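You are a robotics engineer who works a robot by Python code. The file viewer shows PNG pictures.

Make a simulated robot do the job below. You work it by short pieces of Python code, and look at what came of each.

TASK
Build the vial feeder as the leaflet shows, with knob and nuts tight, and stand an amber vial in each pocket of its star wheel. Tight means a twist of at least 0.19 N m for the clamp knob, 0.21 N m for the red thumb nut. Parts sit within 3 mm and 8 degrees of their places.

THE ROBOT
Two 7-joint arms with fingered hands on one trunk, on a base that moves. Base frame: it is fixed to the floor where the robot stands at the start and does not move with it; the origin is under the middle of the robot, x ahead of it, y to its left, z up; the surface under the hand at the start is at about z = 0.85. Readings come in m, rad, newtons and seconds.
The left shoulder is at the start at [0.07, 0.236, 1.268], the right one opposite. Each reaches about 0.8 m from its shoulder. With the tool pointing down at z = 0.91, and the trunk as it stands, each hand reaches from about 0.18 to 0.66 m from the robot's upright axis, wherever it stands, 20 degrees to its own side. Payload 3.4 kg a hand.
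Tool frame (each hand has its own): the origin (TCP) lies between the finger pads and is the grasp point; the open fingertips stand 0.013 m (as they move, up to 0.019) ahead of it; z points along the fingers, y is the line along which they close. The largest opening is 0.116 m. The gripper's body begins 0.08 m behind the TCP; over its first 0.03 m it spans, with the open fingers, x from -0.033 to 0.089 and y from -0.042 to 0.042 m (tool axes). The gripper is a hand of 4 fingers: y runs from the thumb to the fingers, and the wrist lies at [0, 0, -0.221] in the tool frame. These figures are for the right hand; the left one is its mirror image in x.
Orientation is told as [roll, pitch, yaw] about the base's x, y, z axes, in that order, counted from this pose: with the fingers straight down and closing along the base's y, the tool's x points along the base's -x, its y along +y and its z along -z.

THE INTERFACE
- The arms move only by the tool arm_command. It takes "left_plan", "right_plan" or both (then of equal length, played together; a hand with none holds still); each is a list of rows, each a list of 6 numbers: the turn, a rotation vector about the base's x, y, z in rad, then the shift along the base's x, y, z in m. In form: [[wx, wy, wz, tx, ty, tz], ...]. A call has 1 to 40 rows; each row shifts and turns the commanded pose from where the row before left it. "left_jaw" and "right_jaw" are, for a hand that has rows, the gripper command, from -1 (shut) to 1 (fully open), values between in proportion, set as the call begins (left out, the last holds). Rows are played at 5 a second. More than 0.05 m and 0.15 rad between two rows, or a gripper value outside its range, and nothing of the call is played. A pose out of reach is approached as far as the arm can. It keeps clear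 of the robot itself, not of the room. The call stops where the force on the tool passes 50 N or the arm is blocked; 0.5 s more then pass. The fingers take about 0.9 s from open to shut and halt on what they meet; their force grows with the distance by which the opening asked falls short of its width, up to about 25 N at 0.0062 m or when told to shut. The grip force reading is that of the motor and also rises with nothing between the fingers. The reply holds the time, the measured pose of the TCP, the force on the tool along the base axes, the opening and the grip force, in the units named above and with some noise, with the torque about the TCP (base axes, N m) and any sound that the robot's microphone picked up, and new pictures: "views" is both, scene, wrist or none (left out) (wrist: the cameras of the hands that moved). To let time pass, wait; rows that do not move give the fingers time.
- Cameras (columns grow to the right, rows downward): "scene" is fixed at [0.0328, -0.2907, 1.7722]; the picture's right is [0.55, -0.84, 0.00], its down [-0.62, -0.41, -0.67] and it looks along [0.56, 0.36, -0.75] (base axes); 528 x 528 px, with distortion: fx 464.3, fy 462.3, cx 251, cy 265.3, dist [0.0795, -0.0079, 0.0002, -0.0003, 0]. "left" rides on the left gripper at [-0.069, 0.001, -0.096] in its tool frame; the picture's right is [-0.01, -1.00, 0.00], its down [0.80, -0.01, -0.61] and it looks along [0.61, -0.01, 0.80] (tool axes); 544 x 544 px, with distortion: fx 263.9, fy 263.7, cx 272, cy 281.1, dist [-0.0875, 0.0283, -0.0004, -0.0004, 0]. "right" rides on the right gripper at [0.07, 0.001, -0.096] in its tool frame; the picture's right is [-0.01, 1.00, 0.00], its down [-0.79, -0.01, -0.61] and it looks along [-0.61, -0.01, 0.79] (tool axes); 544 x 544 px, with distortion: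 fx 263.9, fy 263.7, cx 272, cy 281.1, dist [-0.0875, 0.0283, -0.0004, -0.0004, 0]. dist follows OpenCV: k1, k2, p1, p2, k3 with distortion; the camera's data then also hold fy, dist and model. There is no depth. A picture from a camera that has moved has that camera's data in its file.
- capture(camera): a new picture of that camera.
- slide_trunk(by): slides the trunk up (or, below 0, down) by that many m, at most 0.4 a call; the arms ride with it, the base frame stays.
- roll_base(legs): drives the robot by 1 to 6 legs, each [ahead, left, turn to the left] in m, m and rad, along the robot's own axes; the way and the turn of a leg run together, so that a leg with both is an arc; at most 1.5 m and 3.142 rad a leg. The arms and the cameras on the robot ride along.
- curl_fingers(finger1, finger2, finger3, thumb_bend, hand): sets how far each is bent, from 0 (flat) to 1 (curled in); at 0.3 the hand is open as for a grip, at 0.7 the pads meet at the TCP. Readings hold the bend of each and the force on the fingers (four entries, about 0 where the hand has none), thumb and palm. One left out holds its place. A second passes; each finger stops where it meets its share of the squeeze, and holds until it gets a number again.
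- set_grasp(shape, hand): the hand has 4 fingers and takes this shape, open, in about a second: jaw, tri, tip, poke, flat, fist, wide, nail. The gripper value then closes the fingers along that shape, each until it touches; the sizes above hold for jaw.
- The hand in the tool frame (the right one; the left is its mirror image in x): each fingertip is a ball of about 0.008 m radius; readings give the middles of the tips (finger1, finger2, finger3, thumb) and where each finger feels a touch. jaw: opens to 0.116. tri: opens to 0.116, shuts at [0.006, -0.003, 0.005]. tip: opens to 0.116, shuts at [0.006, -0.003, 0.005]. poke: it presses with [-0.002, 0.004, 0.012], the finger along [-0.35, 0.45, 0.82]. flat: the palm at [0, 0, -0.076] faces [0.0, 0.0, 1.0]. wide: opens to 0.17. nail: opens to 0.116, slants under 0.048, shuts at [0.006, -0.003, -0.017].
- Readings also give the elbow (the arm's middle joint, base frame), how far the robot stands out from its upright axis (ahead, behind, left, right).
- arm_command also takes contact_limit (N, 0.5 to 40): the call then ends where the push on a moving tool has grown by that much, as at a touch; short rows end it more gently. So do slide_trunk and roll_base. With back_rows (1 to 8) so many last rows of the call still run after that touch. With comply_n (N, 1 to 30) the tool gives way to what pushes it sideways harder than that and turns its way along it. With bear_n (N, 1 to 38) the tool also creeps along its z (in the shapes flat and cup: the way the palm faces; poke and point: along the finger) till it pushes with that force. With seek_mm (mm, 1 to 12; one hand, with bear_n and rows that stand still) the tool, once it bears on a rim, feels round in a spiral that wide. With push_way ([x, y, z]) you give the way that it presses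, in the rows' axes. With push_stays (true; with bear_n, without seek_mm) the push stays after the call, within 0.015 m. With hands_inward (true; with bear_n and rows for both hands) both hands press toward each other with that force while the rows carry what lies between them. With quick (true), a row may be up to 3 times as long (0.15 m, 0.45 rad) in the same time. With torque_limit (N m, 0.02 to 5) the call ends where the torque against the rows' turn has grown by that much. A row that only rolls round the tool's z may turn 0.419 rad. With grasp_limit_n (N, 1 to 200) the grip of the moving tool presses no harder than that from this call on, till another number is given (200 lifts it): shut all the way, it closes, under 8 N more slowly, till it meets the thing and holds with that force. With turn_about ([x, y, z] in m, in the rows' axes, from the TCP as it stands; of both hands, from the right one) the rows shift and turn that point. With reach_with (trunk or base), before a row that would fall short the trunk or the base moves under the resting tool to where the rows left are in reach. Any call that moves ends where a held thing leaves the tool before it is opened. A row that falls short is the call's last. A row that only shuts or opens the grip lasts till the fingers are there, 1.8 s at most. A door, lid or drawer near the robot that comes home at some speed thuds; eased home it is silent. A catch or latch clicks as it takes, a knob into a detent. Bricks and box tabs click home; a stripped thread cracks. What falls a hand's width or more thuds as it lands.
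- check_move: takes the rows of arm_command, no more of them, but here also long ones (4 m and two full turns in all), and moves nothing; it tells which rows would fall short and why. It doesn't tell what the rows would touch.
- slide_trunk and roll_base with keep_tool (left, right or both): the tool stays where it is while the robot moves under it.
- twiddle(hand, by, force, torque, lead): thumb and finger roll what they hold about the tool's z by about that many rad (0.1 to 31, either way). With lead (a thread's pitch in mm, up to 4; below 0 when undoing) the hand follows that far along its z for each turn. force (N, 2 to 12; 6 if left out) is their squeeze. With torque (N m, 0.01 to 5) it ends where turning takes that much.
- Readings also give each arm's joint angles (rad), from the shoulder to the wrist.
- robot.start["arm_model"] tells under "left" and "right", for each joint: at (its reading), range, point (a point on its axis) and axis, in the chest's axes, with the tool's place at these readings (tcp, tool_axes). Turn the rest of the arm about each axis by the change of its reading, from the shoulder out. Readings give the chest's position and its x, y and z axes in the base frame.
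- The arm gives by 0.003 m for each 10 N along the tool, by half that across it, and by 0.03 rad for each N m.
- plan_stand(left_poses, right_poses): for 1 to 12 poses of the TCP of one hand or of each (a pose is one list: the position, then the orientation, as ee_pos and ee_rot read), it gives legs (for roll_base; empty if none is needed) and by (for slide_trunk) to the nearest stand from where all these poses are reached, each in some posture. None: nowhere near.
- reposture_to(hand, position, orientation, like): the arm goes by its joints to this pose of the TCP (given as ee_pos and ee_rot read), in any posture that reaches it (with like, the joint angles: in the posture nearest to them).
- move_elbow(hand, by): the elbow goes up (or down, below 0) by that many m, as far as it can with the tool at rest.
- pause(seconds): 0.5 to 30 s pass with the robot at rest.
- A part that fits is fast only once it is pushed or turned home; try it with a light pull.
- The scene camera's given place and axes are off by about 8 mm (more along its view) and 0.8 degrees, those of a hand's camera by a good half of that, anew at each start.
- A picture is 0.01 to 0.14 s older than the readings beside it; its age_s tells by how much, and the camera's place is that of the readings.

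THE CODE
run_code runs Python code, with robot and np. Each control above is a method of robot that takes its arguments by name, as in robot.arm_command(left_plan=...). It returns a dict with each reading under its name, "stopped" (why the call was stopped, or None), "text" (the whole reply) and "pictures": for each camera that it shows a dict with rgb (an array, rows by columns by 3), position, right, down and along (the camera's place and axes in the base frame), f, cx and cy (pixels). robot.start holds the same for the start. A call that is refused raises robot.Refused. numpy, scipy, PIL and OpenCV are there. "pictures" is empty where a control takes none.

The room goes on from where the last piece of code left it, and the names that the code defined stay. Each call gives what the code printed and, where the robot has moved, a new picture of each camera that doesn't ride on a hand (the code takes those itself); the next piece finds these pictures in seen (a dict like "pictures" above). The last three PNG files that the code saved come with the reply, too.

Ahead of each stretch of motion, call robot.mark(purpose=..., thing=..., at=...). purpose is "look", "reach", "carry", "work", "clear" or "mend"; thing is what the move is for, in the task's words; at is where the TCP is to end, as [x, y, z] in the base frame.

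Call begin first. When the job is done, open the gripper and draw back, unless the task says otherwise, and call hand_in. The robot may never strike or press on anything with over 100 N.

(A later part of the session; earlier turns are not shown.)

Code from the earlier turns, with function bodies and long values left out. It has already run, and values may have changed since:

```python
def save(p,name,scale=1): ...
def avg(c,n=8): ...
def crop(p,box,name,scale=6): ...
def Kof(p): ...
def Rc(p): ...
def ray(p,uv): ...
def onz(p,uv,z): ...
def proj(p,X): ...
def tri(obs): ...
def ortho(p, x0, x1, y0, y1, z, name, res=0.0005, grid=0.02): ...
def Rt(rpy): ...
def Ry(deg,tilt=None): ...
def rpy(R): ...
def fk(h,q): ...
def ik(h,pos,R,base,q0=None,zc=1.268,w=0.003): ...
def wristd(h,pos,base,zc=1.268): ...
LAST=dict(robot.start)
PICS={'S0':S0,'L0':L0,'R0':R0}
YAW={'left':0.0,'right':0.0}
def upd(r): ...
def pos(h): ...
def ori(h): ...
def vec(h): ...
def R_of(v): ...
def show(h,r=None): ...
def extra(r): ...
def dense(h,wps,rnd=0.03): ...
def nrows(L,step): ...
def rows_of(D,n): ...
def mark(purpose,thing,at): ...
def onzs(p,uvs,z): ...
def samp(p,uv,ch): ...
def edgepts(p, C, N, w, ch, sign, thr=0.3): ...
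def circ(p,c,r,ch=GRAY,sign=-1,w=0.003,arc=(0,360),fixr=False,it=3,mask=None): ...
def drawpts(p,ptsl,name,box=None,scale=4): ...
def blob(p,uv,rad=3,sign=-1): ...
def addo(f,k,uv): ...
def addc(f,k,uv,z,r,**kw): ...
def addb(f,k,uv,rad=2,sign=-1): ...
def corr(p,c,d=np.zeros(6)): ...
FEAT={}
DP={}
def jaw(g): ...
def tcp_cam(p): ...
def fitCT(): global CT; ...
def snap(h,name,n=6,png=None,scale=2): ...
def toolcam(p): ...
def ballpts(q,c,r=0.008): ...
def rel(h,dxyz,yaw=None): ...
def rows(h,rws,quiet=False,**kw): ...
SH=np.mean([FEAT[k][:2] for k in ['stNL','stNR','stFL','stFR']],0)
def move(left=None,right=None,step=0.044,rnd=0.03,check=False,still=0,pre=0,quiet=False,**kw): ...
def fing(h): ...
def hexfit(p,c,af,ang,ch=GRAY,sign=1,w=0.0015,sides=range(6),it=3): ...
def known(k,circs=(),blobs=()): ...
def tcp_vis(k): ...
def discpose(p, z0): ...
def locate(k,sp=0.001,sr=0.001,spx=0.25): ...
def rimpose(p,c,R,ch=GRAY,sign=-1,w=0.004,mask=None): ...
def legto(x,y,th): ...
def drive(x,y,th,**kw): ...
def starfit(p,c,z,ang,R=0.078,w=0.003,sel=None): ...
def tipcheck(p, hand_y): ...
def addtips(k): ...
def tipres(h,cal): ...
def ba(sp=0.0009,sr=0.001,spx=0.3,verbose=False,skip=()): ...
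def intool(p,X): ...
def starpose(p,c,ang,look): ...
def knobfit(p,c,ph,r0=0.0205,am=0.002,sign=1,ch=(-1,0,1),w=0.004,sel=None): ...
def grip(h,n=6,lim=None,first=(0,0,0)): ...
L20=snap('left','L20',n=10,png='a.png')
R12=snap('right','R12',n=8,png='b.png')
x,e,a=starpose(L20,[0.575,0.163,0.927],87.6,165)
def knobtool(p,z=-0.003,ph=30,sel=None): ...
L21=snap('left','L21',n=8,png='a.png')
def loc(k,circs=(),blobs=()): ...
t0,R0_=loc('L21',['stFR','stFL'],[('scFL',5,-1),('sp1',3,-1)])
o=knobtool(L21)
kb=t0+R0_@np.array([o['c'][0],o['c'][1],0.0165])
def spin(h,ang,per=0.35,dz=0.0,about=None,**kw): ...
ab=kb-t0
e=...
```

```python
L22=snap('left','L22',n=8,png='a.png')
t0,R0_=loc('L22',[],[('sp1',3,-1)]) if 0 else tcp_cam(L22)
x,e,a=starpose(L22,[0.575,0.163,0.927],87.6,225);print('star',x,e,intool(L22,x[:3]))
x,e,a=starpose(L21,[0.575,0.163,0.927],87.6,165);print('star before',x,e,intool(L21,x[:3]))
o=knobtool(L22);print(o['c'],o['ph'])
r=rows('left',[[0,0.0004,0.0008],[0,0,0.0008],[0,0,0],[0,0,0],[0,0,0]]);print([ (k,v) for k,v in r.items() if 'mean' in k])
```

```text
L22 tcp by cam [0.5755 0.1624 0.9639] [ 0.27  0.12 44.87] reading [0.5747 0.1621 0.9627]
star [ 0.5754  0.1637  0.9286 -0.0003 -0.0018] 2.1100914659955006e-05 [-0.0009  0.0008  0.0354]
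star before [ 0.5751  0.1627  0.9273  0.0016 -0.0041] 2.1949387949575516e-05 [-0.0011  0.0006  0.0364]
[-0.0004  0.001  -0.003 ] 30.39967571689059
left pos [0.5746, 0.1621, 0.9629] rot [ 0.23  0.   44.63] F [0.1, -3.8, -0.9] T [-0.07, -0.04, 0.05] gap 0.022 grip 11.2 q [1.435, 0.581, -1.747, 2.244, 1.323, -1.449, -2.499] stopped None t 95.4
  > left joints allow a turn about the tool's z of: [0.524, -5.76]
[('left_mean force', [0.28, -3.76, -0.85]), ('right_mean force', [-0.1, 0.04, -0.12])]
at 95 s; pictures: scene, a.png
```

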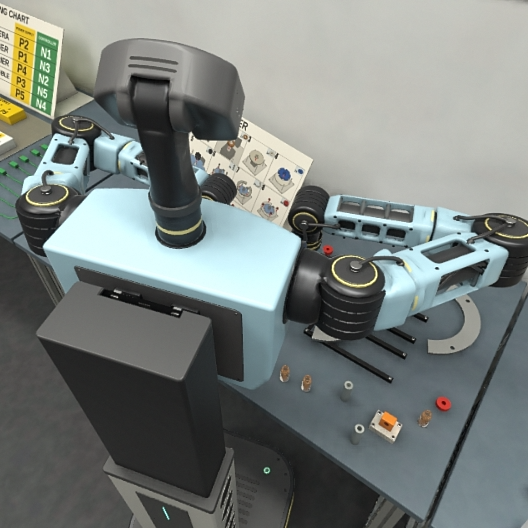

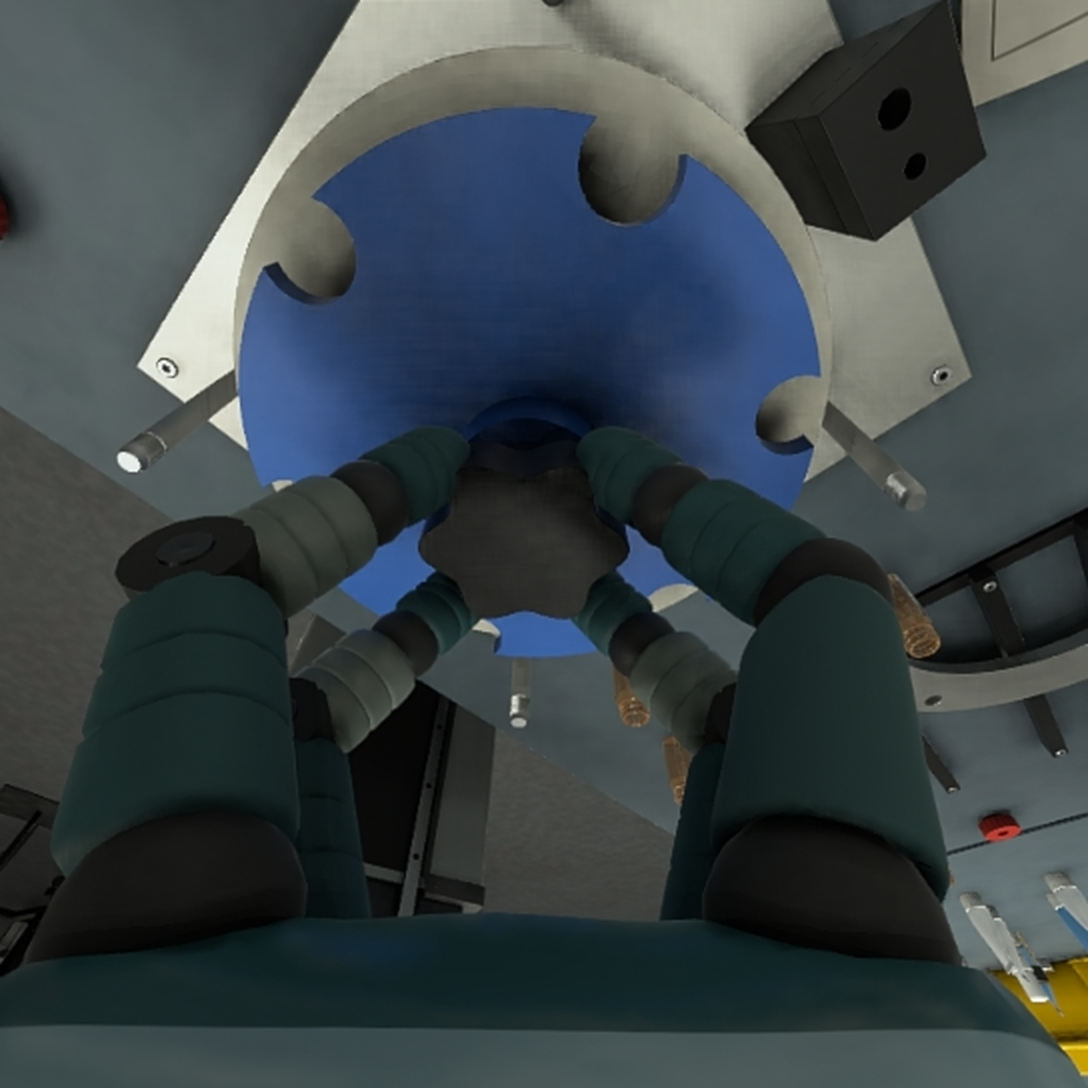

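```python
mark('work','clamp knob',[SH[0],SH[1],0.961])
r=rows('left',[[0,-0.001,-0.0006]],quiet=True)
r=upd(robot.twiddle(hand='left',by=3.14,force=6,torque=0.12,lead=1.25));show('left');extra(r);fing('left')
L23=snap('left','L23',n=8,png='a.png')
```

```text
left pos [0.5747, 0.163, 0.9621] rot [ 0.74  0.23 45.26] F [0.6, 0.2, 0.5] T [0.0, 0.01, -0.01] gap 0.0334 grip 0.0 q [1.363, 0.586, -1.684, 2.234, 1.3, -1.506, -2.512] stopped None t 118.4
  > fingers rolled: 3.142
  > strokes: 3
left tips [[-0.0185, 0.0246, 0.0041], [0.0188, 0.0238, 0.0054], [0.0191, -0.0248, 0.0037], [-0.0192, -0.0245, 0.0042]] f [0.0, 0.0, 0.0, 0.0, 0.1, 0.0]
L23 tcp by cam [0.5746 0.1635 0.9624] [ 0.61  0.16 45.24] reading [0.5747 0.163  0.9621]
at 118 s; pictures: scene, a.png
```

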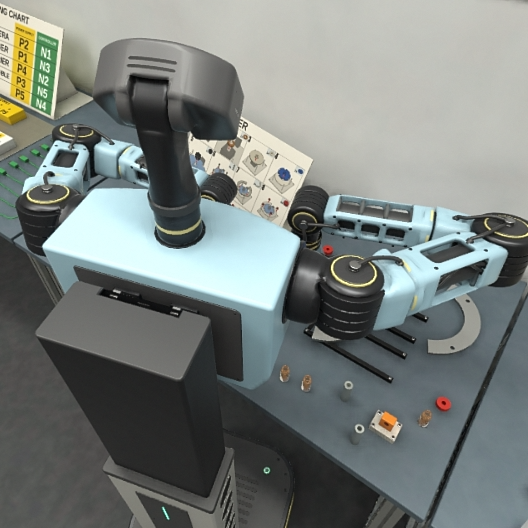

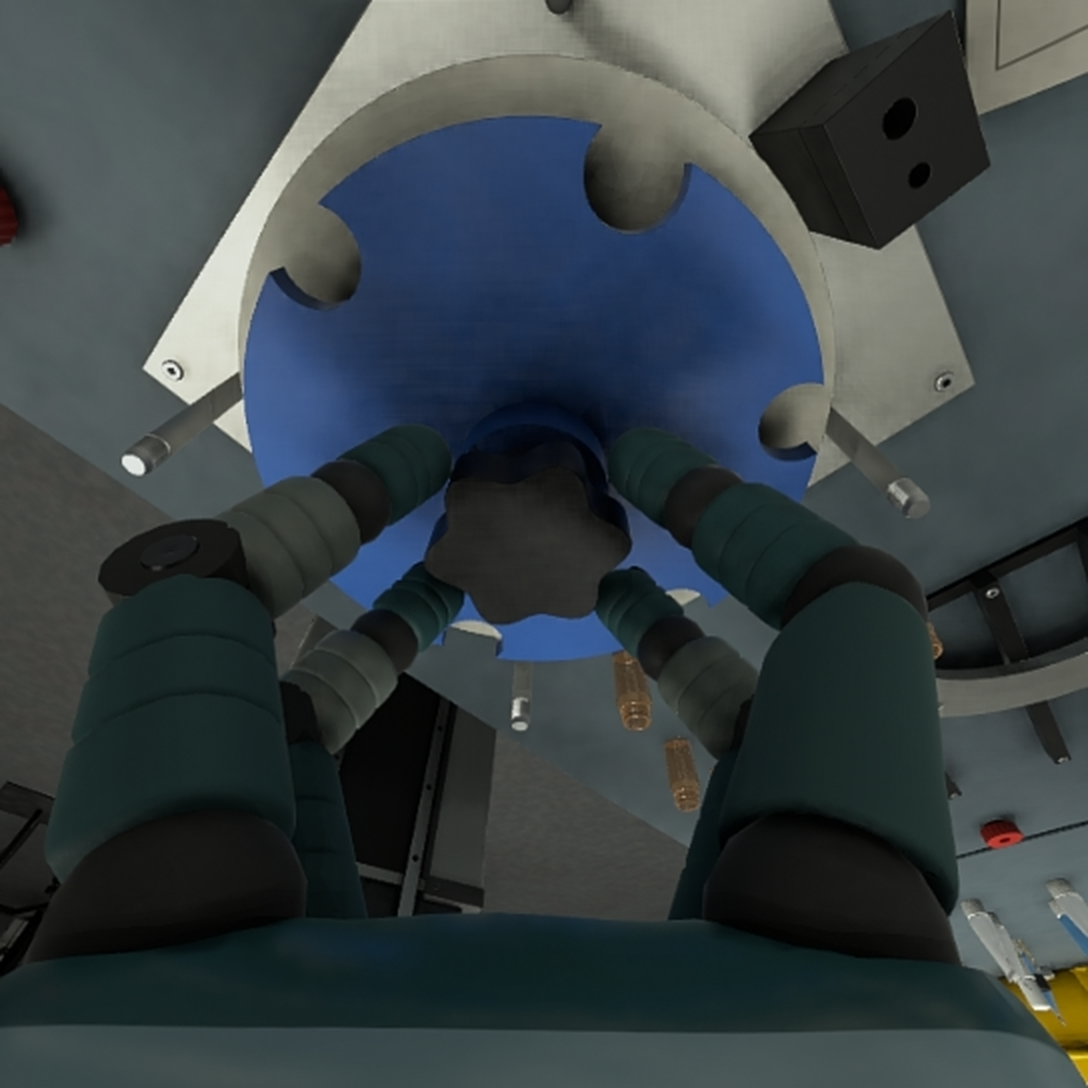

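```python
def knobstate(k):
    p=PICS[k];best=None
    for ph in [10,25,40,55]:
        o=knobtool(p,ph=ph)
        if o['am']>0.0018 and (best is None or o['res']<best['res']): best=o
    x,e,a=starpose(p,[0.575,0.163,0.927],87.6,YAW['left']+180);s=intool(p,x[:3])
    print('knob',best['c'],'r0 %.4f ph %.1f res %.5f'%(best['r0'],best['ph']%60,best['res']),'star in tool',s);return best,s
def spin(h,ang,per=0.35,dz=0.0,about=None,pre=0,first=None,**kw):
    n=int(np.ceil(abs(ang)/per));rws=[[0,0,0,0,0,0]]*pre+[[0,0,ang/n,0,0,dz/n]]*n;y0=YAW[h]
    if first is not None: rws=[list(first)]+rws
    if about is not None: kw['turn_about']=[float(a) for a in about]
    q0=LAST[h+'_joint angles'][6]
    r=rows(h,rws,quiet=True,**kw)
    dq=np.degrees(LAST[h+'_joint angles'][6]-q0)*(1 if h=='left' else -1)
    y=np.degrees(LAST[h+'_ee_rot'][2]);YAW[h]=y+360*round((y0+dq-y)/360)
    show(h);extra(r);print('  turned %.1f'%(YAW[h]-y0));return r
o,s=knobstate('L23');print(YAW['left'])
# flipped frame: angle is measured anticlockwise seen from above; want lobes at 30 deg
back=300+((o['ph']-30+30)%60-30);print(back)
tl=vec('left')[4:]
r=spin('left',np.radians(back),0.41,first=[-tl[0],-tl[1],0,0,0,0],jaw=jaw(0.046))
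L24=snap('left','L24',n=6,png='a.png');o,s=knobstate('L24')
```

```text
knob [ 0.0008  0.0004 -0.003 ] r0 0.0206 ph 38.7 res 0.00017 star in tool [0.0004 0.0001 0.0348]
-314.73633418466494
308.7494453581064
left pos [0.5753, 0.1642, 0.9622] rot [-0.52 -0.06 -6.25] F [0.7, -0.1, 0.3] T [0.01, 0.01, 0.0] gap 0.0468 grip 0.0 q [0.897, 0.569, -1.279, 2.244, 1.063, -1.817, 2.733] stopped None t 122.1
  > left joints allow a turn about the tool's z of: [5.934, -0.349]
  turned 308.5
L24 tcp by cam [0.5772 0.1637 0.9621] [-0.44 -0.12 -6.14] reading [0.5753 0.1642 0.9622]
knob [ 0.0019 -0.0006 -0.003 ] r0 0.0207 ph 30.8 res 0.00008 star in tool [ 0.0013 -0.0008  0.0345]
at 122 s; pictures: scene, a.png
```

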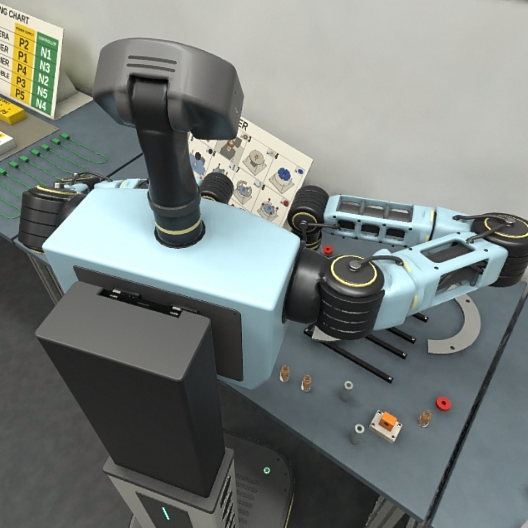

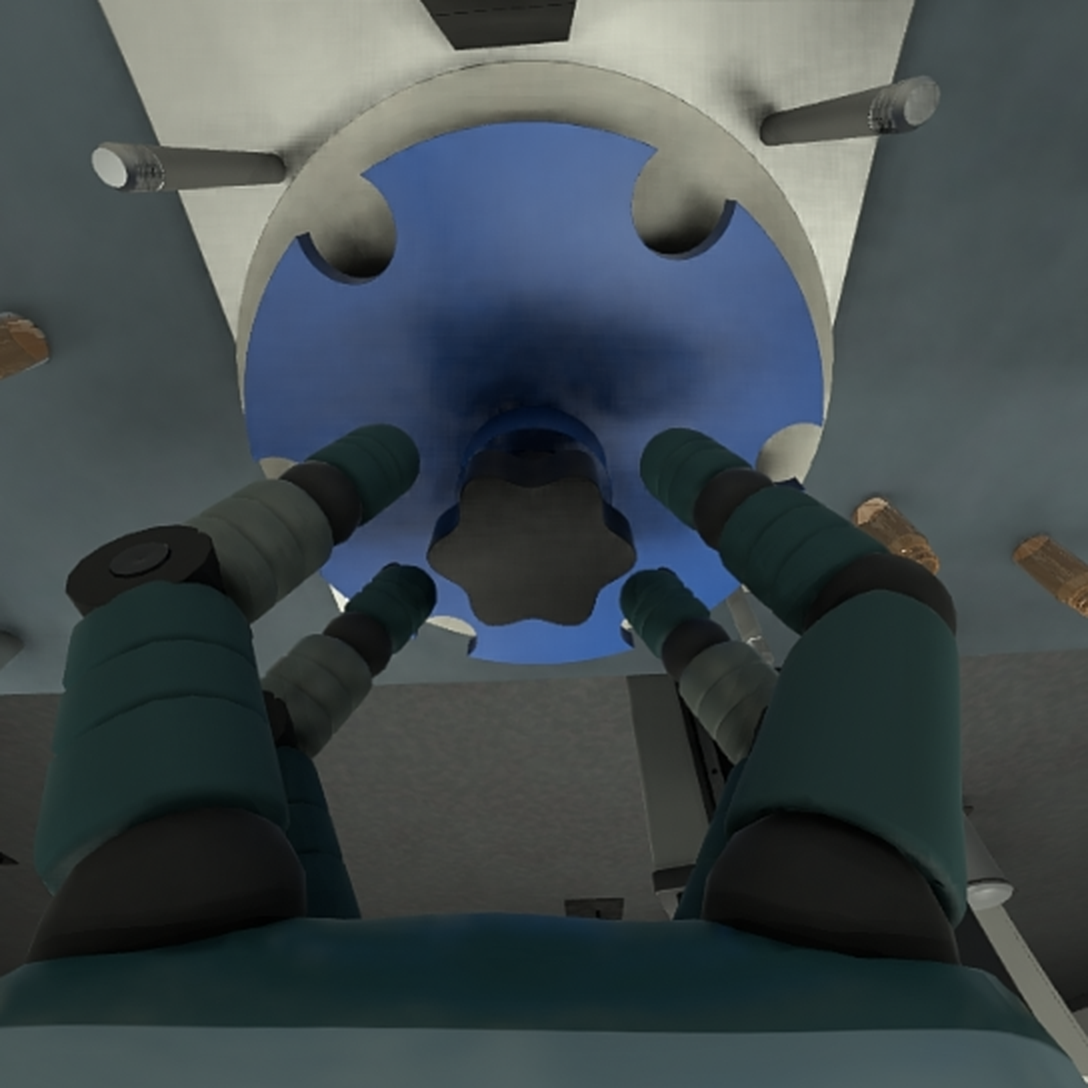

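```python
def stroke(first=(0,0,0),per=0.35,tq=0.12,lim=5,ang=300):
    r=rows('left',[list(first)]+[[0,0,0]]*3,jaw=-1,grasp_limit_n=lim,quiet=True);print('grip',r['left_grip_force'],r['left_finger forces'],r['left_ft_force'])
    r=spin('left',-np.radians(ang),per,dz=-0.00125*ang/360,torque_limit=tq);fing('left');return r
d=ori('left')@np.array([0.0008,-0.0005,0])
r=stroke(d)
L25=snap('left','L25',n=4);o,s=knobstate('L25')
if not r['stopped']:
    r=spin('left',np.radians(300),0.41,pre=1,jaw=jaw(0.044))
    L26=snap('left','L26',n=4);o,s=knobstate('L26')
    r=stroke()
    L27=snap('left','L27',n=4,png='a.png');o,s=knobstate('L27')
```

```text
grip 3.8 [3.0, 3.5, 3.3, 0.0, 3.9, 0.1] [-0.1, -0.7, 0.9]
left pos [0.5742, 0.1624, 0.961] rot [ 0.   -0.29 53.69] F [1.3, -1.6, 0.8] T [0.01, -0.02, 0.05] gap 0.0202 grip 5.1 q [1.431, 0.581, -1.754, 2.244, 1.307, -1.445, -2.339] stopped None t 127.7
  > left joints allow a turn about the tool's z of: [0.698, -5.585]
  turned -300.0
left tips [[-0.0194, 0.0192, 0.005], [0.019, 0.0176, 0.0046], [0.0195, -0.018, 0.0039], [-0.0182, -0.0176, 0.0045]] f [4.6, 4.1, 4.5, 0.0, 6.2, 0.0]
L25 tcp by cam [0.575  0.1631 0.961 ] [-0.06 -0.36 53.79] reading [0.5742 0.1624 0.961 ]
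knob [ 0.0004  0.0006 -0.003 ] r0 0.0209 ph 31.7 res 0.00018 star in tool [0.0002 0.0005 0.0336]
left pos [0.5727, 0.1631, 0.961] rot [-0.23 -0.23 -6.36] F [-0.1, 0.2, 0.0] T [0.01, 0.0, -0.02] gap 0.0441 grip 0.1 q [0.904, 0.564, -1.29, 2.25, 1.061, -1.817, 2.742] stopped None t 132.0
  > left joints allow a turn about the tool's z of: [5.934, -0.349]
  turned 300.0
L26 tcp by cam [0.5742 0.162  0.9622] [-0.27 -0.09 -6.29] reading [0.5727 0.1631 0.961 ]
knob [-0.0001  0.0015 -0.003 ] r0 0.0206 ph 32.1 res 0.00009 star in tool [-0.0001  0.0012  0.0341]
grip 3.8 [3.9, 3.3, 2.8, 0.1, 3.4, 0.0] [0.2, 0.6, -0.1]
left pos [0.5741, 0.1623, 0.9583] rot [ 0.   -0.11 53.46] F [3.7, 1.7, 0.4] T [0.01, -0.04, 0.02] gap 0.0221 grip 5.2 q [1.442, 0.579, -1.773, 2.244, 1.306, -1.428, -2.337] stopped None t 137.6
  > left joints allow a turn about the tool's z of: [0.698, -5.585]
  turned -300.0
left tips [[-0.0189, 0.0183, 0.0038], [0.0191, 0.0174, 0.0037], [0.0188, -0.0192, 0.0041], [-0.0189, -0.0175, 0.0035]] f [5.0, 3.6, 4.6, 0.0, 6.0, 0.0]
L27 tcp by cam [0.5752 0.1642 0.9596] [ 0.   -0.05 53.61] reading [0.5741 0.1623 0.9583]
knob [ 0.0007  0.0003 -0.003 ] r0 0.0209 ph 33.6 res 0.00017 star in tool [-0.      0.0004  0.032 ]
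at 138 s; pictures: scene, a.png
```

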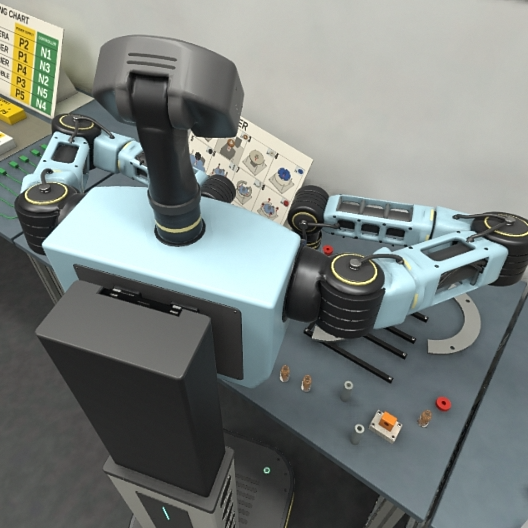

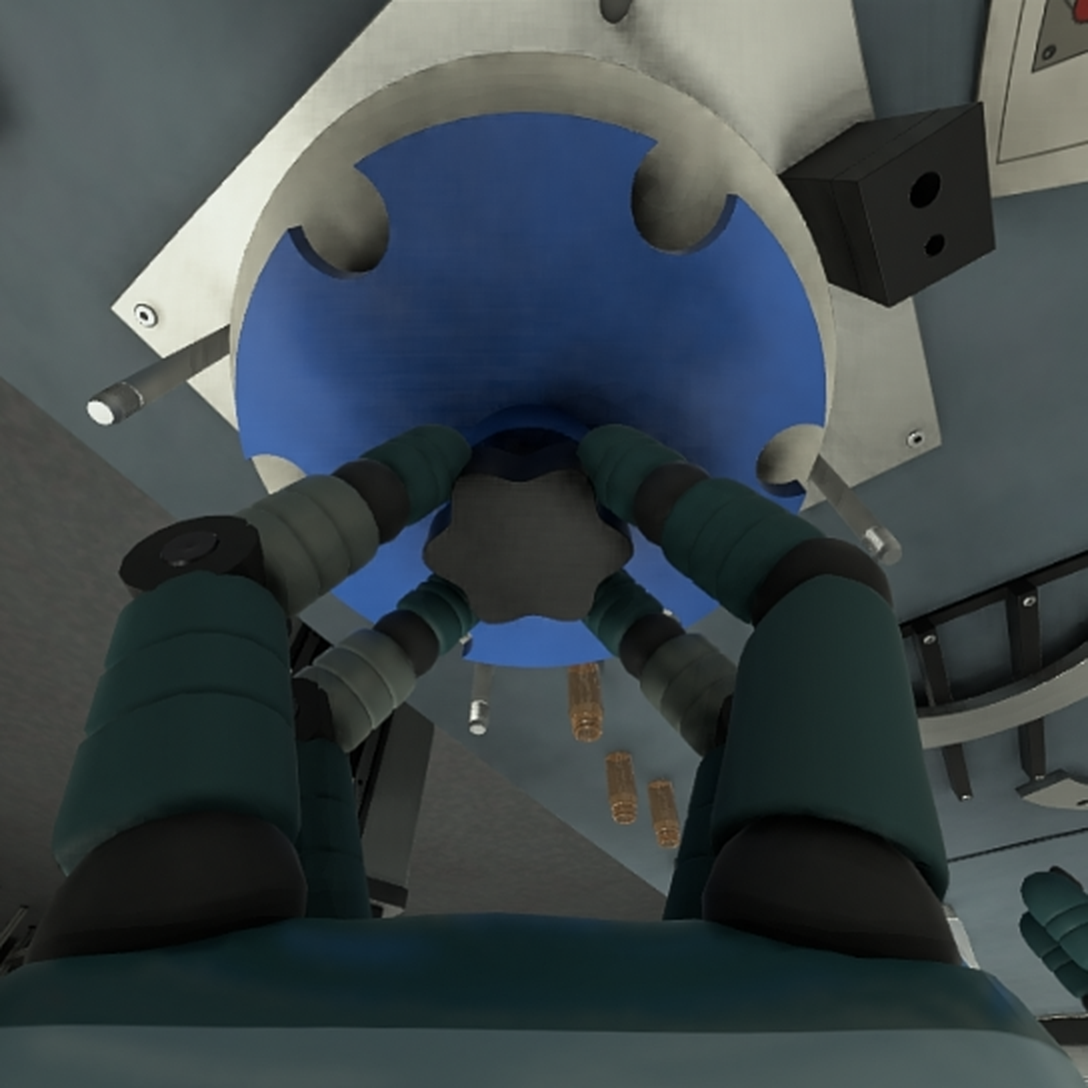

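```python
n=28
for i in range(3):
    back=300+((o['ph']-30+30)%60-30)
    if LAST['left_joint angles'][6]+np.radians(back)>2.85: back-=60
    r=spin('left',np.radians(back),0.41,first=[0.0005 if i==0 else 0,0.0003 if i==0 else 0,0],jaw=jaw(0.044))
    r=stroke(per=0.25 if i==0 else 0.2,tq=0.1)
    snap('left','L%d'%n,n=4,png='a.png');o,s=knobstate('L%d'%n);n+=1
    if r['stopped']: break
```

```text
left pos [0.5745, 0.1621, 0.958] rot [ -0.52  -0.06 -62.91] F [-0.1, 0.0, -0.4] T [0.0, -0.02, 0.03] gap 0.044 grip 0.1 q [1.04, 0.586, -1.41, 2.236, 1.141, -1.721, 1.799] stopped None t 141.5
  > left joints allow a turn about the tool's z of: [4.887, -1.396]
  turned 243.6
grip 5.1 [4.0, 3.5, 4.1, 0.1, 5.0, 0.0] [-1.1, -1.6, -0.5]
left pos [0.5746, 0.162, 0.9576] rot [-0.34 -0.23 11.29] F [1.2, -0.3, 0.2] T [-0.04, -0.02, 0.05] gap 0.0206 grip 5.4 q [1.941, 0.386, -2.194, 2.246, 1.552, -0.986, -3.009] stopped None t 148.5
  > left hand out of reach, approached as far as the arm can: row 21 (row 21: joint 7 at its end (1 is at the shoulder); short by 0.0 m and 0.227 rad)
  > left joints allow a turn about the tool's z of: [0.0, -5.934]
  turned -285.6
left tips [[-0.0192, 0.0204, 0.0041], [0.0187, 0.0185, 0.004], [0.019, -0.0177, 0.0047], [-0.0191, -0.0162, 0.0041]] f [5.4, 3.5, 4.7, 0.0, 5.1, 0.0]
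L28 tcp by cam [0.5766 0.1627 0.9581] [-0.34 -0.16 11.47] reading [0.5746 0.162  0.9576]
knob [ 0.0014  0.0013 -0.003 ] r0 0.0209 ph 33.4 res 0.00018 star in tool [0.0003 0.001  0.0306]
left pos [0.5746, 0.1631, 0.9581] rot [ -0.63  -0.17 -44.81] F [-0.2, -0.4, -0.2] T [-0.03, 0.01, 0.03] gap 0.0437 grip 0.0 q [1.939, 0.393, -2.189, 2.241, 1.569, -0.991, 2.274] stopped None t 152.8
  > left joints allow a turn about the tool's z of: [5.236, -0.698]
  turned 303.9
grip 4.9 [4.9, 4.6, 3.7, 0.1, 5.0, 0.0] [0.6, 1.2, 0.0]
left pos [0.5723, 0.1639, 0.9583] rot [  -0.57   -0.29 -123.93] F [0.4, 0.6, -0.5] T [-0.01, 0.01, -0.24] gap 0.0213 grip 4.5 q [1.937, 0.391, -2.185, 2.236, 1.578, -1.002, 0.887] stopped stopped in row 9 (left hand): the torque grew by the amount asked; the commanded pose is now the measured one t 157.0
  > left joints allow a turn about the tool's z of: [3.84, -2.094]
  > stopped in row 9 (left hand): the torque grew by the amount asked; the commanded pose is now the measured one
  turned -79.1
left tips [[-0.0193, 0.0174, 0.0045], [0.0196, 0.0204, 0.0035], [0.0192, -0.0171, 0.0034], [-0.0177, -0.0184, 0.0036]] f [5.9, 4.9, 5.9, 0.0, 5.0, 0.0]
L29 tcp by cam [0.5733 0.1624 0.9575] [  -0.59   -0.28 -123.76] reading [0.5723 0.1639 0.9583]
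knob [ 0.0016  0.0007 -0.003 ] r0 0.0209 ph 30.1 res 0.00015 star in tool [0.0004 0.0008 0.0309]
at 157 s; pictures: scene, a.png
```

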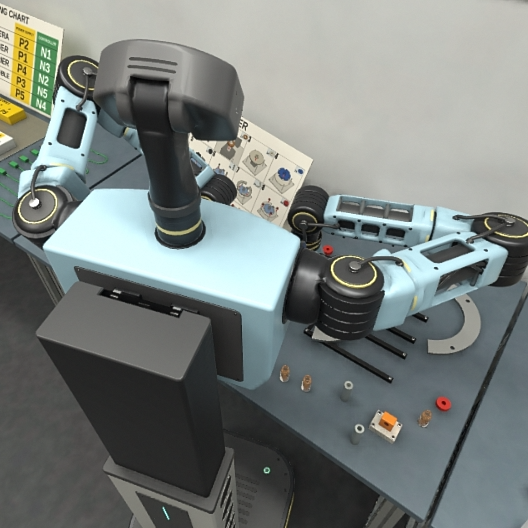

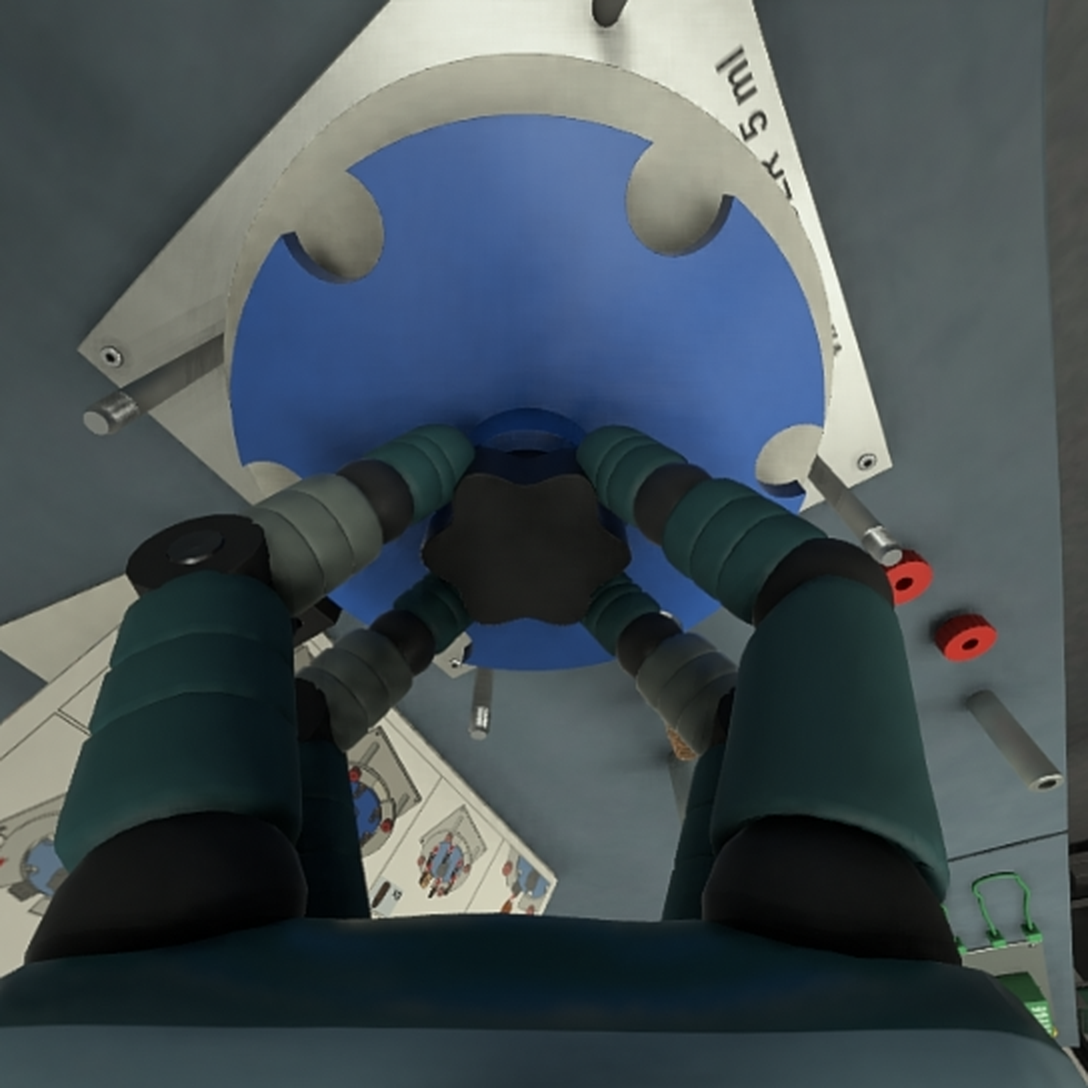

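```python
mark('work','clamp knob',pos('left'))
r=rows('left',[[0,0,-0.01,0,0,0]]*3+[[0]*6]*2,jaw=-1,grasp_limit_n=12);fing('left');print({k:v for k,v in r.items() if 'mean' in k})
L30=snap('left','L30',n=4);o,s=knobstate('L30');print('knob world phase',(o['ph']+np.degrees(rpy(tcp_cam(L30)[1])[2]))%60)
o,s=knobstate('L29');print('knob world phase before',(o['ph']+np.degrees(rpy(tcp_cam(PICS['L29'])[1])[2]))%60)
```

```text
left pos [0.5722, 0.1638, 0.9581] rot [  -0.63   -0.29 -124.85] F [1.1, 3.0, 0.2] T [0.0, -0.04, -0.11] gap 0.0213 grip 12.4 q [1.937, 0.387, -2.183, 2.236, 1.58, -1.004, 0.873] stopped None t 158.2
  > left joints allow a turn about the tool's z of: [3.84, -2.094]
left tips [[-0.0193, 0.0174, 0.0045], [0.0197, 0.0191, 0.0036], [0.0192, -0.0171, 0.0034], [-0.0179, -0.0173, 0.0035]] f [11.8, 11.3, 12.3, 0.0, 11.5, 0.1]
{'left_mean force': [1.38, 2.28, 0.01], 'right_mean force': [0.64, -0.01, -0.13]}
L30 tcp by cam [0.5739 0.1623 0.9574] [  -0.6    -0.34 -124.86] reading [0.5722 0.1638 0.9581]
knob [ 0.002   0.0008 -0.003 ] r0 0.0209 ph 28.5 res 0.00015 star in tool [0.0007 0.0009 0.0307]
knob world phase 23.597183328123762
knob [ 0.0016  0.0007 -0.003 ] r0 0.0209 ph 30.1 res 0.00015 star in tool [0.0004 0.0008 0.0309]
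knob world phase before 26.385042128932895
at 158 s; pictures: scene
```

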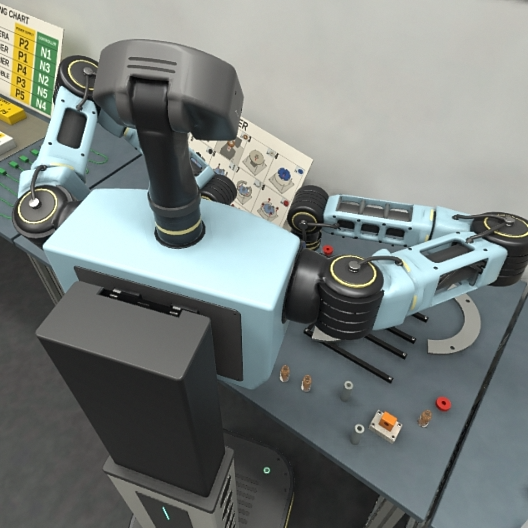

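```python
def kph(k):
    snap('left',k,n=3);o=knobtool(PICS[k],ph=30);return o['ph'],(o['ph']+np.degrees(rpy(tcp_cam(PICS[k])[1])[2]))%60
for i in range(6):
    r=rows('left',[[0,0,-0.02,0.0001 if i<3 else 0,0.0002 if i<3 else 0,0]]*2,quiet=True)
    print(r['left_ft_torque'],r['left_ft_force'],np.degrees(r['left_ee_rot'][2]),kph('Lk'),r['left_finger forces']);extra(r)
    if abs(r['left_ft_torque'][2])>0.3: break
```

```text
Lk tcp by cam [0.5738 0.1621 0.9585] [  -0.58   -0.3  -127.1 ] reading [0.5722 0.1639 0.9581]
[-0.02, -0.04, 0.08] [1.9, 1.0, -0.4] -127.08203896001659 (np.float64(30.20492863113107), np.float64(23.101311559666954)) [12.6, 11.8, 11.6, 0.1, 11.4, 0.0]
  > left joints allow a turn about the tool's z of: [3.84, -2.094]
Lk tcp by cam [0.5736 0.1623 0.9583] [  -0.61   -0.32 -129.04] reading [0.5725 0.1639 0.9582]
[0.01, -0.01, 0.21] [2.6, -0.2, -0.6] -128.9727996839483 (np.float64(31.866953653168565), np.float64(22.826590038016974)) [12.3, 11.6, 11.1, 0.0, 10.1, 0.0]
  > left joints allow a turn about the tool's z of: [3.665, -2.094]
Lk tcp by cam [0.5742 0.1615 0.9567] [  -0.58   -0.34 -131.13] reading [0.5727 0.164  0.9582]
[-0.02, -0.06, 0.34] [1.7, -1.8, -0.3] -131.20733508495852 (np.float64(33.887458507259666), np.float64(22.75376729959062)) [12.8, 12.0, 10.5, 0.1, 10.4, 0.1]
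  > left joints allow a turn about the tool's z of: [3.665, -2.269]
at 161 s; pictures: scene
```

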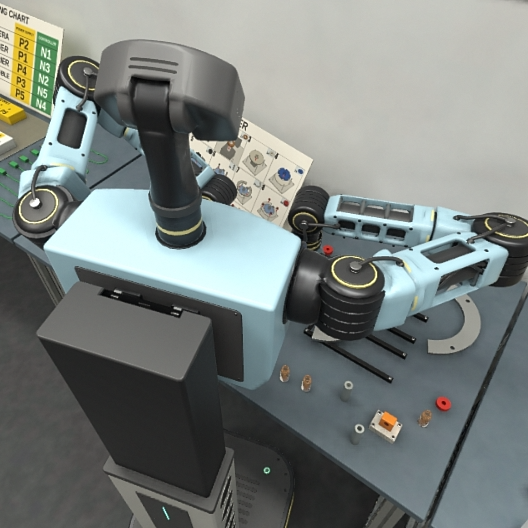

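```python
def look(h,yaw):
    a=np.radians(yaw+(180 if h=='left' else 0));return np.array([np.cos(a),np.sin(a),0])
def at_pinch(h,P,yaw,z):
    q=np.array([P[0],P[1],0])+0.019*look(h,yaw);return [q[0],q[1],z,yaw]
x,y,z=pos('left');print(YAW)
mark('clear','clamp knob',[x,y,0.995])
T=at_pinch('left',FEAT['sp2'],-137,0.935)
r=move(left=[[x,y,0.995,-131]],pre=2,left_jaw=jaw(0.046),step=0.025)
L31=snap('left','L31',n=6,png='a.png')
mark('reach','spacer',T[:3])
r=move(left=[[x+0.01,y+0.04,1.0,-132],[T[0],T[1],0.985,-137],T],left_jaw=jaw(0.034),still=1);fing('left')
L32=snap('left','L32',n=8,png='b.png')
```

```text
{'left': np.float64(-131.20733508495852), 'right': np.float64(84.68316212033567)}
left pos [0.5735, 0.1649, 0.9931] rot [  -0.11   -0.06 -131.95] F [0.8, -0.5, -0.5] T [-0.03, -0.05, 0.0] gap 0.0475 grip 0.0 q [2.004, 0.45, -2.112, 2.279, 1.665, -1.068, 0.712] stopped None t 163.5
  > left joints allow a turn about the tool's z of: [3.665, -2.269]
L31 tcp by cam [0.5742 0.1646 0.9941] [  -0.03   -0.06 -131.81] reading [0.5735 0.1649 0.9931]
left pos [0.66, 0.4406, 0.9378] rot [   0.4     0.11 -136.71] F [0.1, -0.5, -0.4] T [-0.02, 0.03, -0.02] gap 0.0339 grip 0.1 q [1.768, 1.075, -2.135, 1.792, 1.578, -1.162, -0.38] stopped None t 166.6
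  > left joints allow a turn about the tool's z of: [2.618, -3.316]
left tips [[-0.0196, 0.0251, 0.0039], [0.0191, 0.0255, 0.004], [0.0196, -0.0241, 0.0043], [-0.0176, -0.0246, 0.0046]] f [0.0, 0.0, 0.0, 0.0, 0.0, 0.0]
L32 tcp by cam [0.6608 0.4408 0.9377] [   0.33    0.09 -136.68] reading [0.66   0.4406 0.9378]
at 167 s; pictures: scene, a.png, b.png
```

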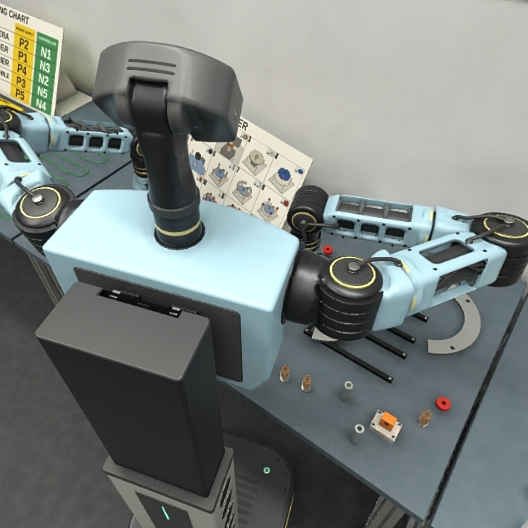

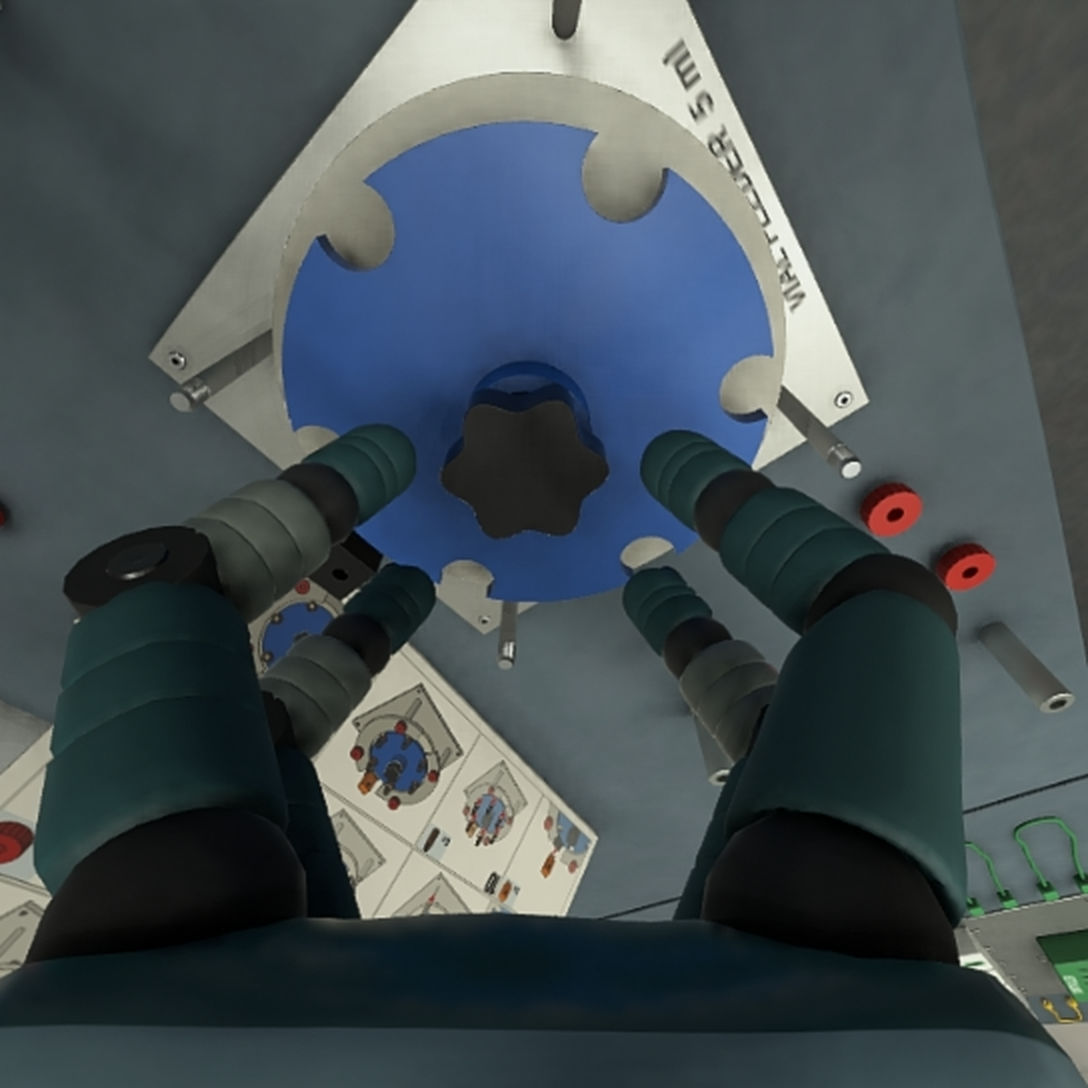

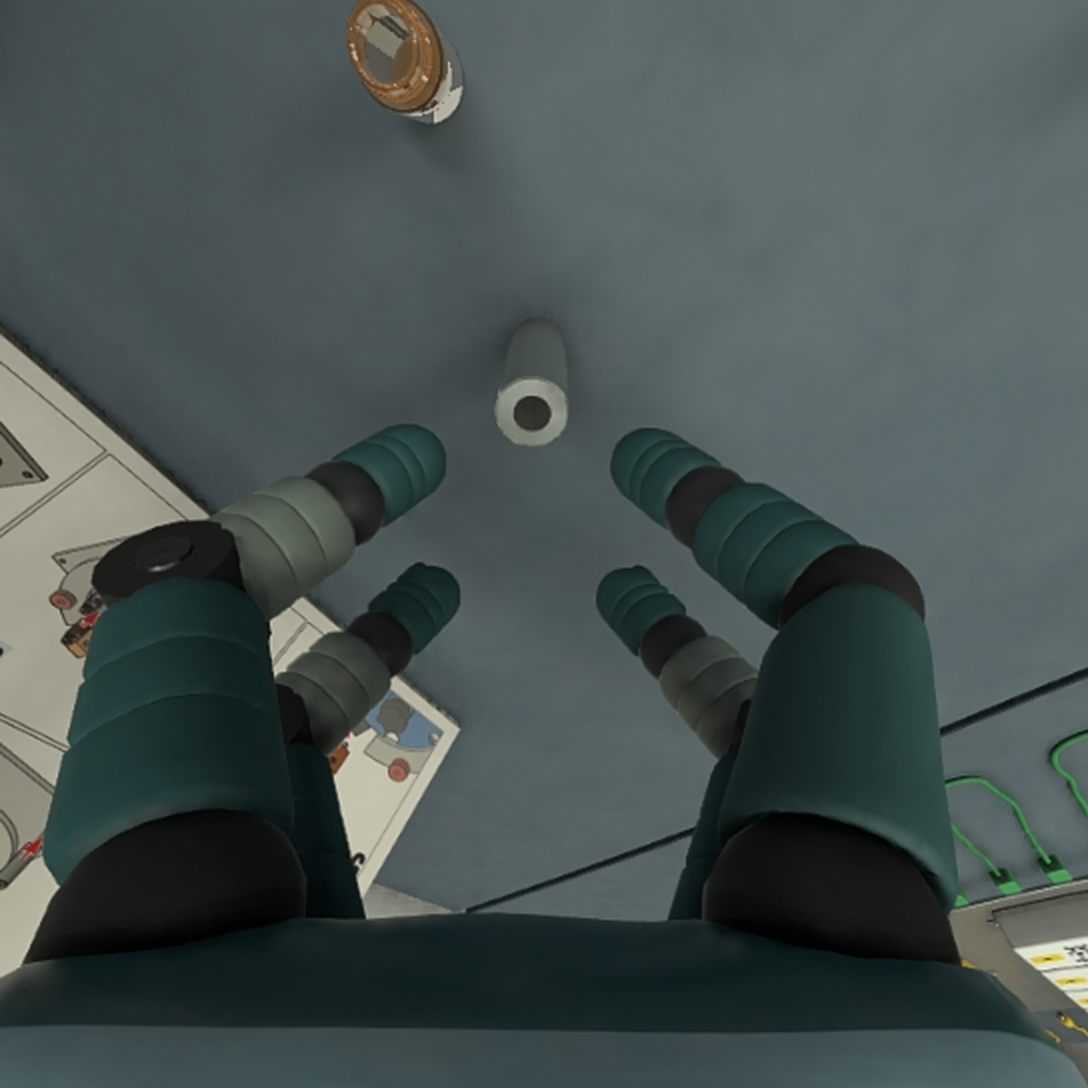

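```python
FL_=np.diag([1,-1,-1.])
def tf(p):
    q=toolcam(p);q['position']=FL_@q['position']
    for k in ['right','down','along']: q[k]=FL_@q[k]
    return q
PX={'left':-0.019,'right':0.019}
def sptop(p,c):
    a=circ(p,c,0.0085,w=0.0025);b=circ(p,a['c'],0.0045,sign=1,w=0.0015);return a,b
a,b=sptop(L32,FEAT['sp2']);t=intool(L32,b['c']);print(a['c'],a['r'],b['c'],b['r'],t)
def descend(h,t,zt,fast=0.012,**kw):
    # t: feature in tool frame; bring it to (PX,0,zt)
    d=ori(h)@(np.array(t)-[PX[h],0,zt]);n=int(np.ceil(abs(d[2])/fast));w=np.ones(n+1);w[-1]=0.4;w/=w.sum()
    lat=np.zeros(n+1);lat[0]=1
    return rows(h,[[d[0]*l,d[1]*l,d[2]*ww] for l,ww in zip(lat,w)],**kw)
mark('reach','spacer',[0.66,0.44,0.9067])
r=descend('left',t,-0.004)
L33=snap('left','L33',n=6)
a,b=sptop(L33,FEAT['sp2']);t=intool(L33,b['c']);print(a['c'],a['r'],b['c'],b['r'],t)
d=ori('left')@np.array([t[0]-PX['left'],t[1],0]);d=d if np.linalg.norm(d)>0.0006 else 0*d
r=grip('left',6,6,d)
L34=snap('left','L34',n=8,png='a.png')
```

```text
[0.6467 0.4274 0.911 ] 0.008631964158535484 [0.6467 0.4275 0.911 ] 0.0045253959592218285 [-0.0195 -0.0001  0.0267]
left pos [0.6598, 0.4395, 0.9057] rot [   0.4     0.11 -136.59] F [0.7, -0.3, 0.3] T [0.0, 0.0, 0.01] gap 0.0339 grip 0.1 q [1.689, 1.038, -2.143, 1.747, 1.546, -1.089, -0.372] stopped None t 168.0
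  > left joints allow a turn about the tool's z of: [2.618, -3.316]
L33 tcp by cam [0.6605 0.4395 0.9058] [   0.35    0.12 -136.65] reading [0.6598 0.4395 0.9057]
[0.6455 0.4273 0.911 ] 0.008793571010048953 [0.6457 0.4276 0.911 ] 0.004539792173799616 [-0.0189 -0.0015 -0.0052]
left pos [0.6591, 0.4388, 0.9055] rot [   0.4     0.11 -136.71] F [-0.8, 0.0, -0.2] T [0.0, 0.0, -0.01] gap 0.0098 grip 6.4 q [1.691, 1.044, -2.145, 1.752, 1.545, -1.089, -0.372] stopped None t 169.8
  > left joints allow a turn about the tool's z of: [2.618, -3.316]
left tips [[-0.0186, 0.0167, 0.004], [0.0187, 0.0095, 0.0036], [0.0195, -0.0041, 0.0025], [-0.0179, -0.0122, 0.0037]] f [4.8, 0.0, 0.0, 0.0, 4.7, 0.0]
L34 tcp by cam [0.6588 0.4387 0.9066] [   0.32    0.12 -136.6 ] reading [0.6591 0.4388 0.9055]
at 170 s; pictures: scene, a.png
```

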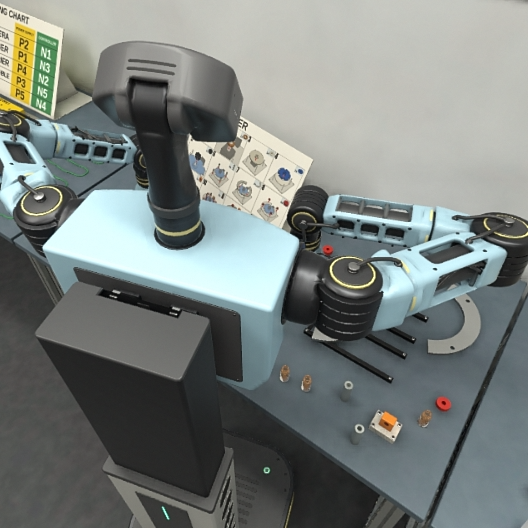

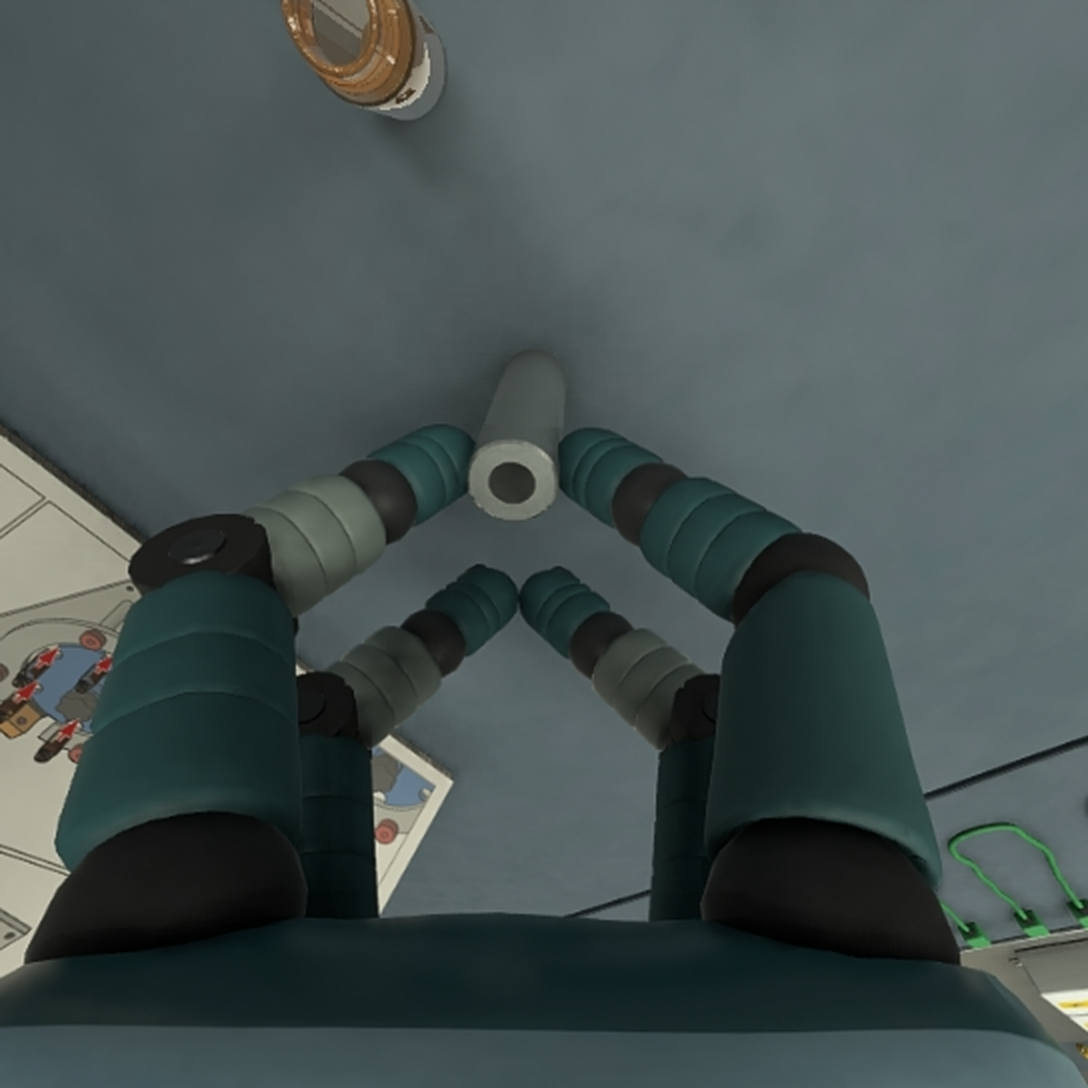

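```python
x,y,z=pos('left')
T=at_pinch('left',FEAT['stFL'],-137,1.003)
mark('carry','spacer',T[:3])
r=move(left=[[x,y,0.98,-137],[x,y-0.04,1.012,-137],[T[0],T[1]+0.02,1.012,-137],T],step=0.03,still=2);fing('left')
L35=snap('left','L35',n=12,png='a.png')
crop(L35,(200,130,330,280),'b.png',7)
```

```text
left pos [0.6708, 0.251, 1.0031] rot [  -0.11    0.29 -137.22] F [-0.4, 0.2, 0.7] T [-0.01, -0.01, 0.0] gap 0.0096 grip 6.2 q [1.829, 0.677, -1.979, 1.97, 1.66, -1.271, 0.162] stopped None t 173.2
  > left joints allow a turn about the tool's z of: [3.142, -2.793]
left tips [[-0.0186, 0.0167, 0.004], [0.0184, 0.008, 0.003], [0.0195, -0.0041, 0.0025], [-0.0179, -0.0122, 0.0037]] f [5.0, 0.1, 0.1, 0.0, 5.0, 0.1]
L35 tcp by cam [0.6695 0.2485 1.0017] [  -0.04    0.35 -137.16] reading [0.6708 0.251  1.0031]
at 173 s; pictures: scene, a.png, b.png
```

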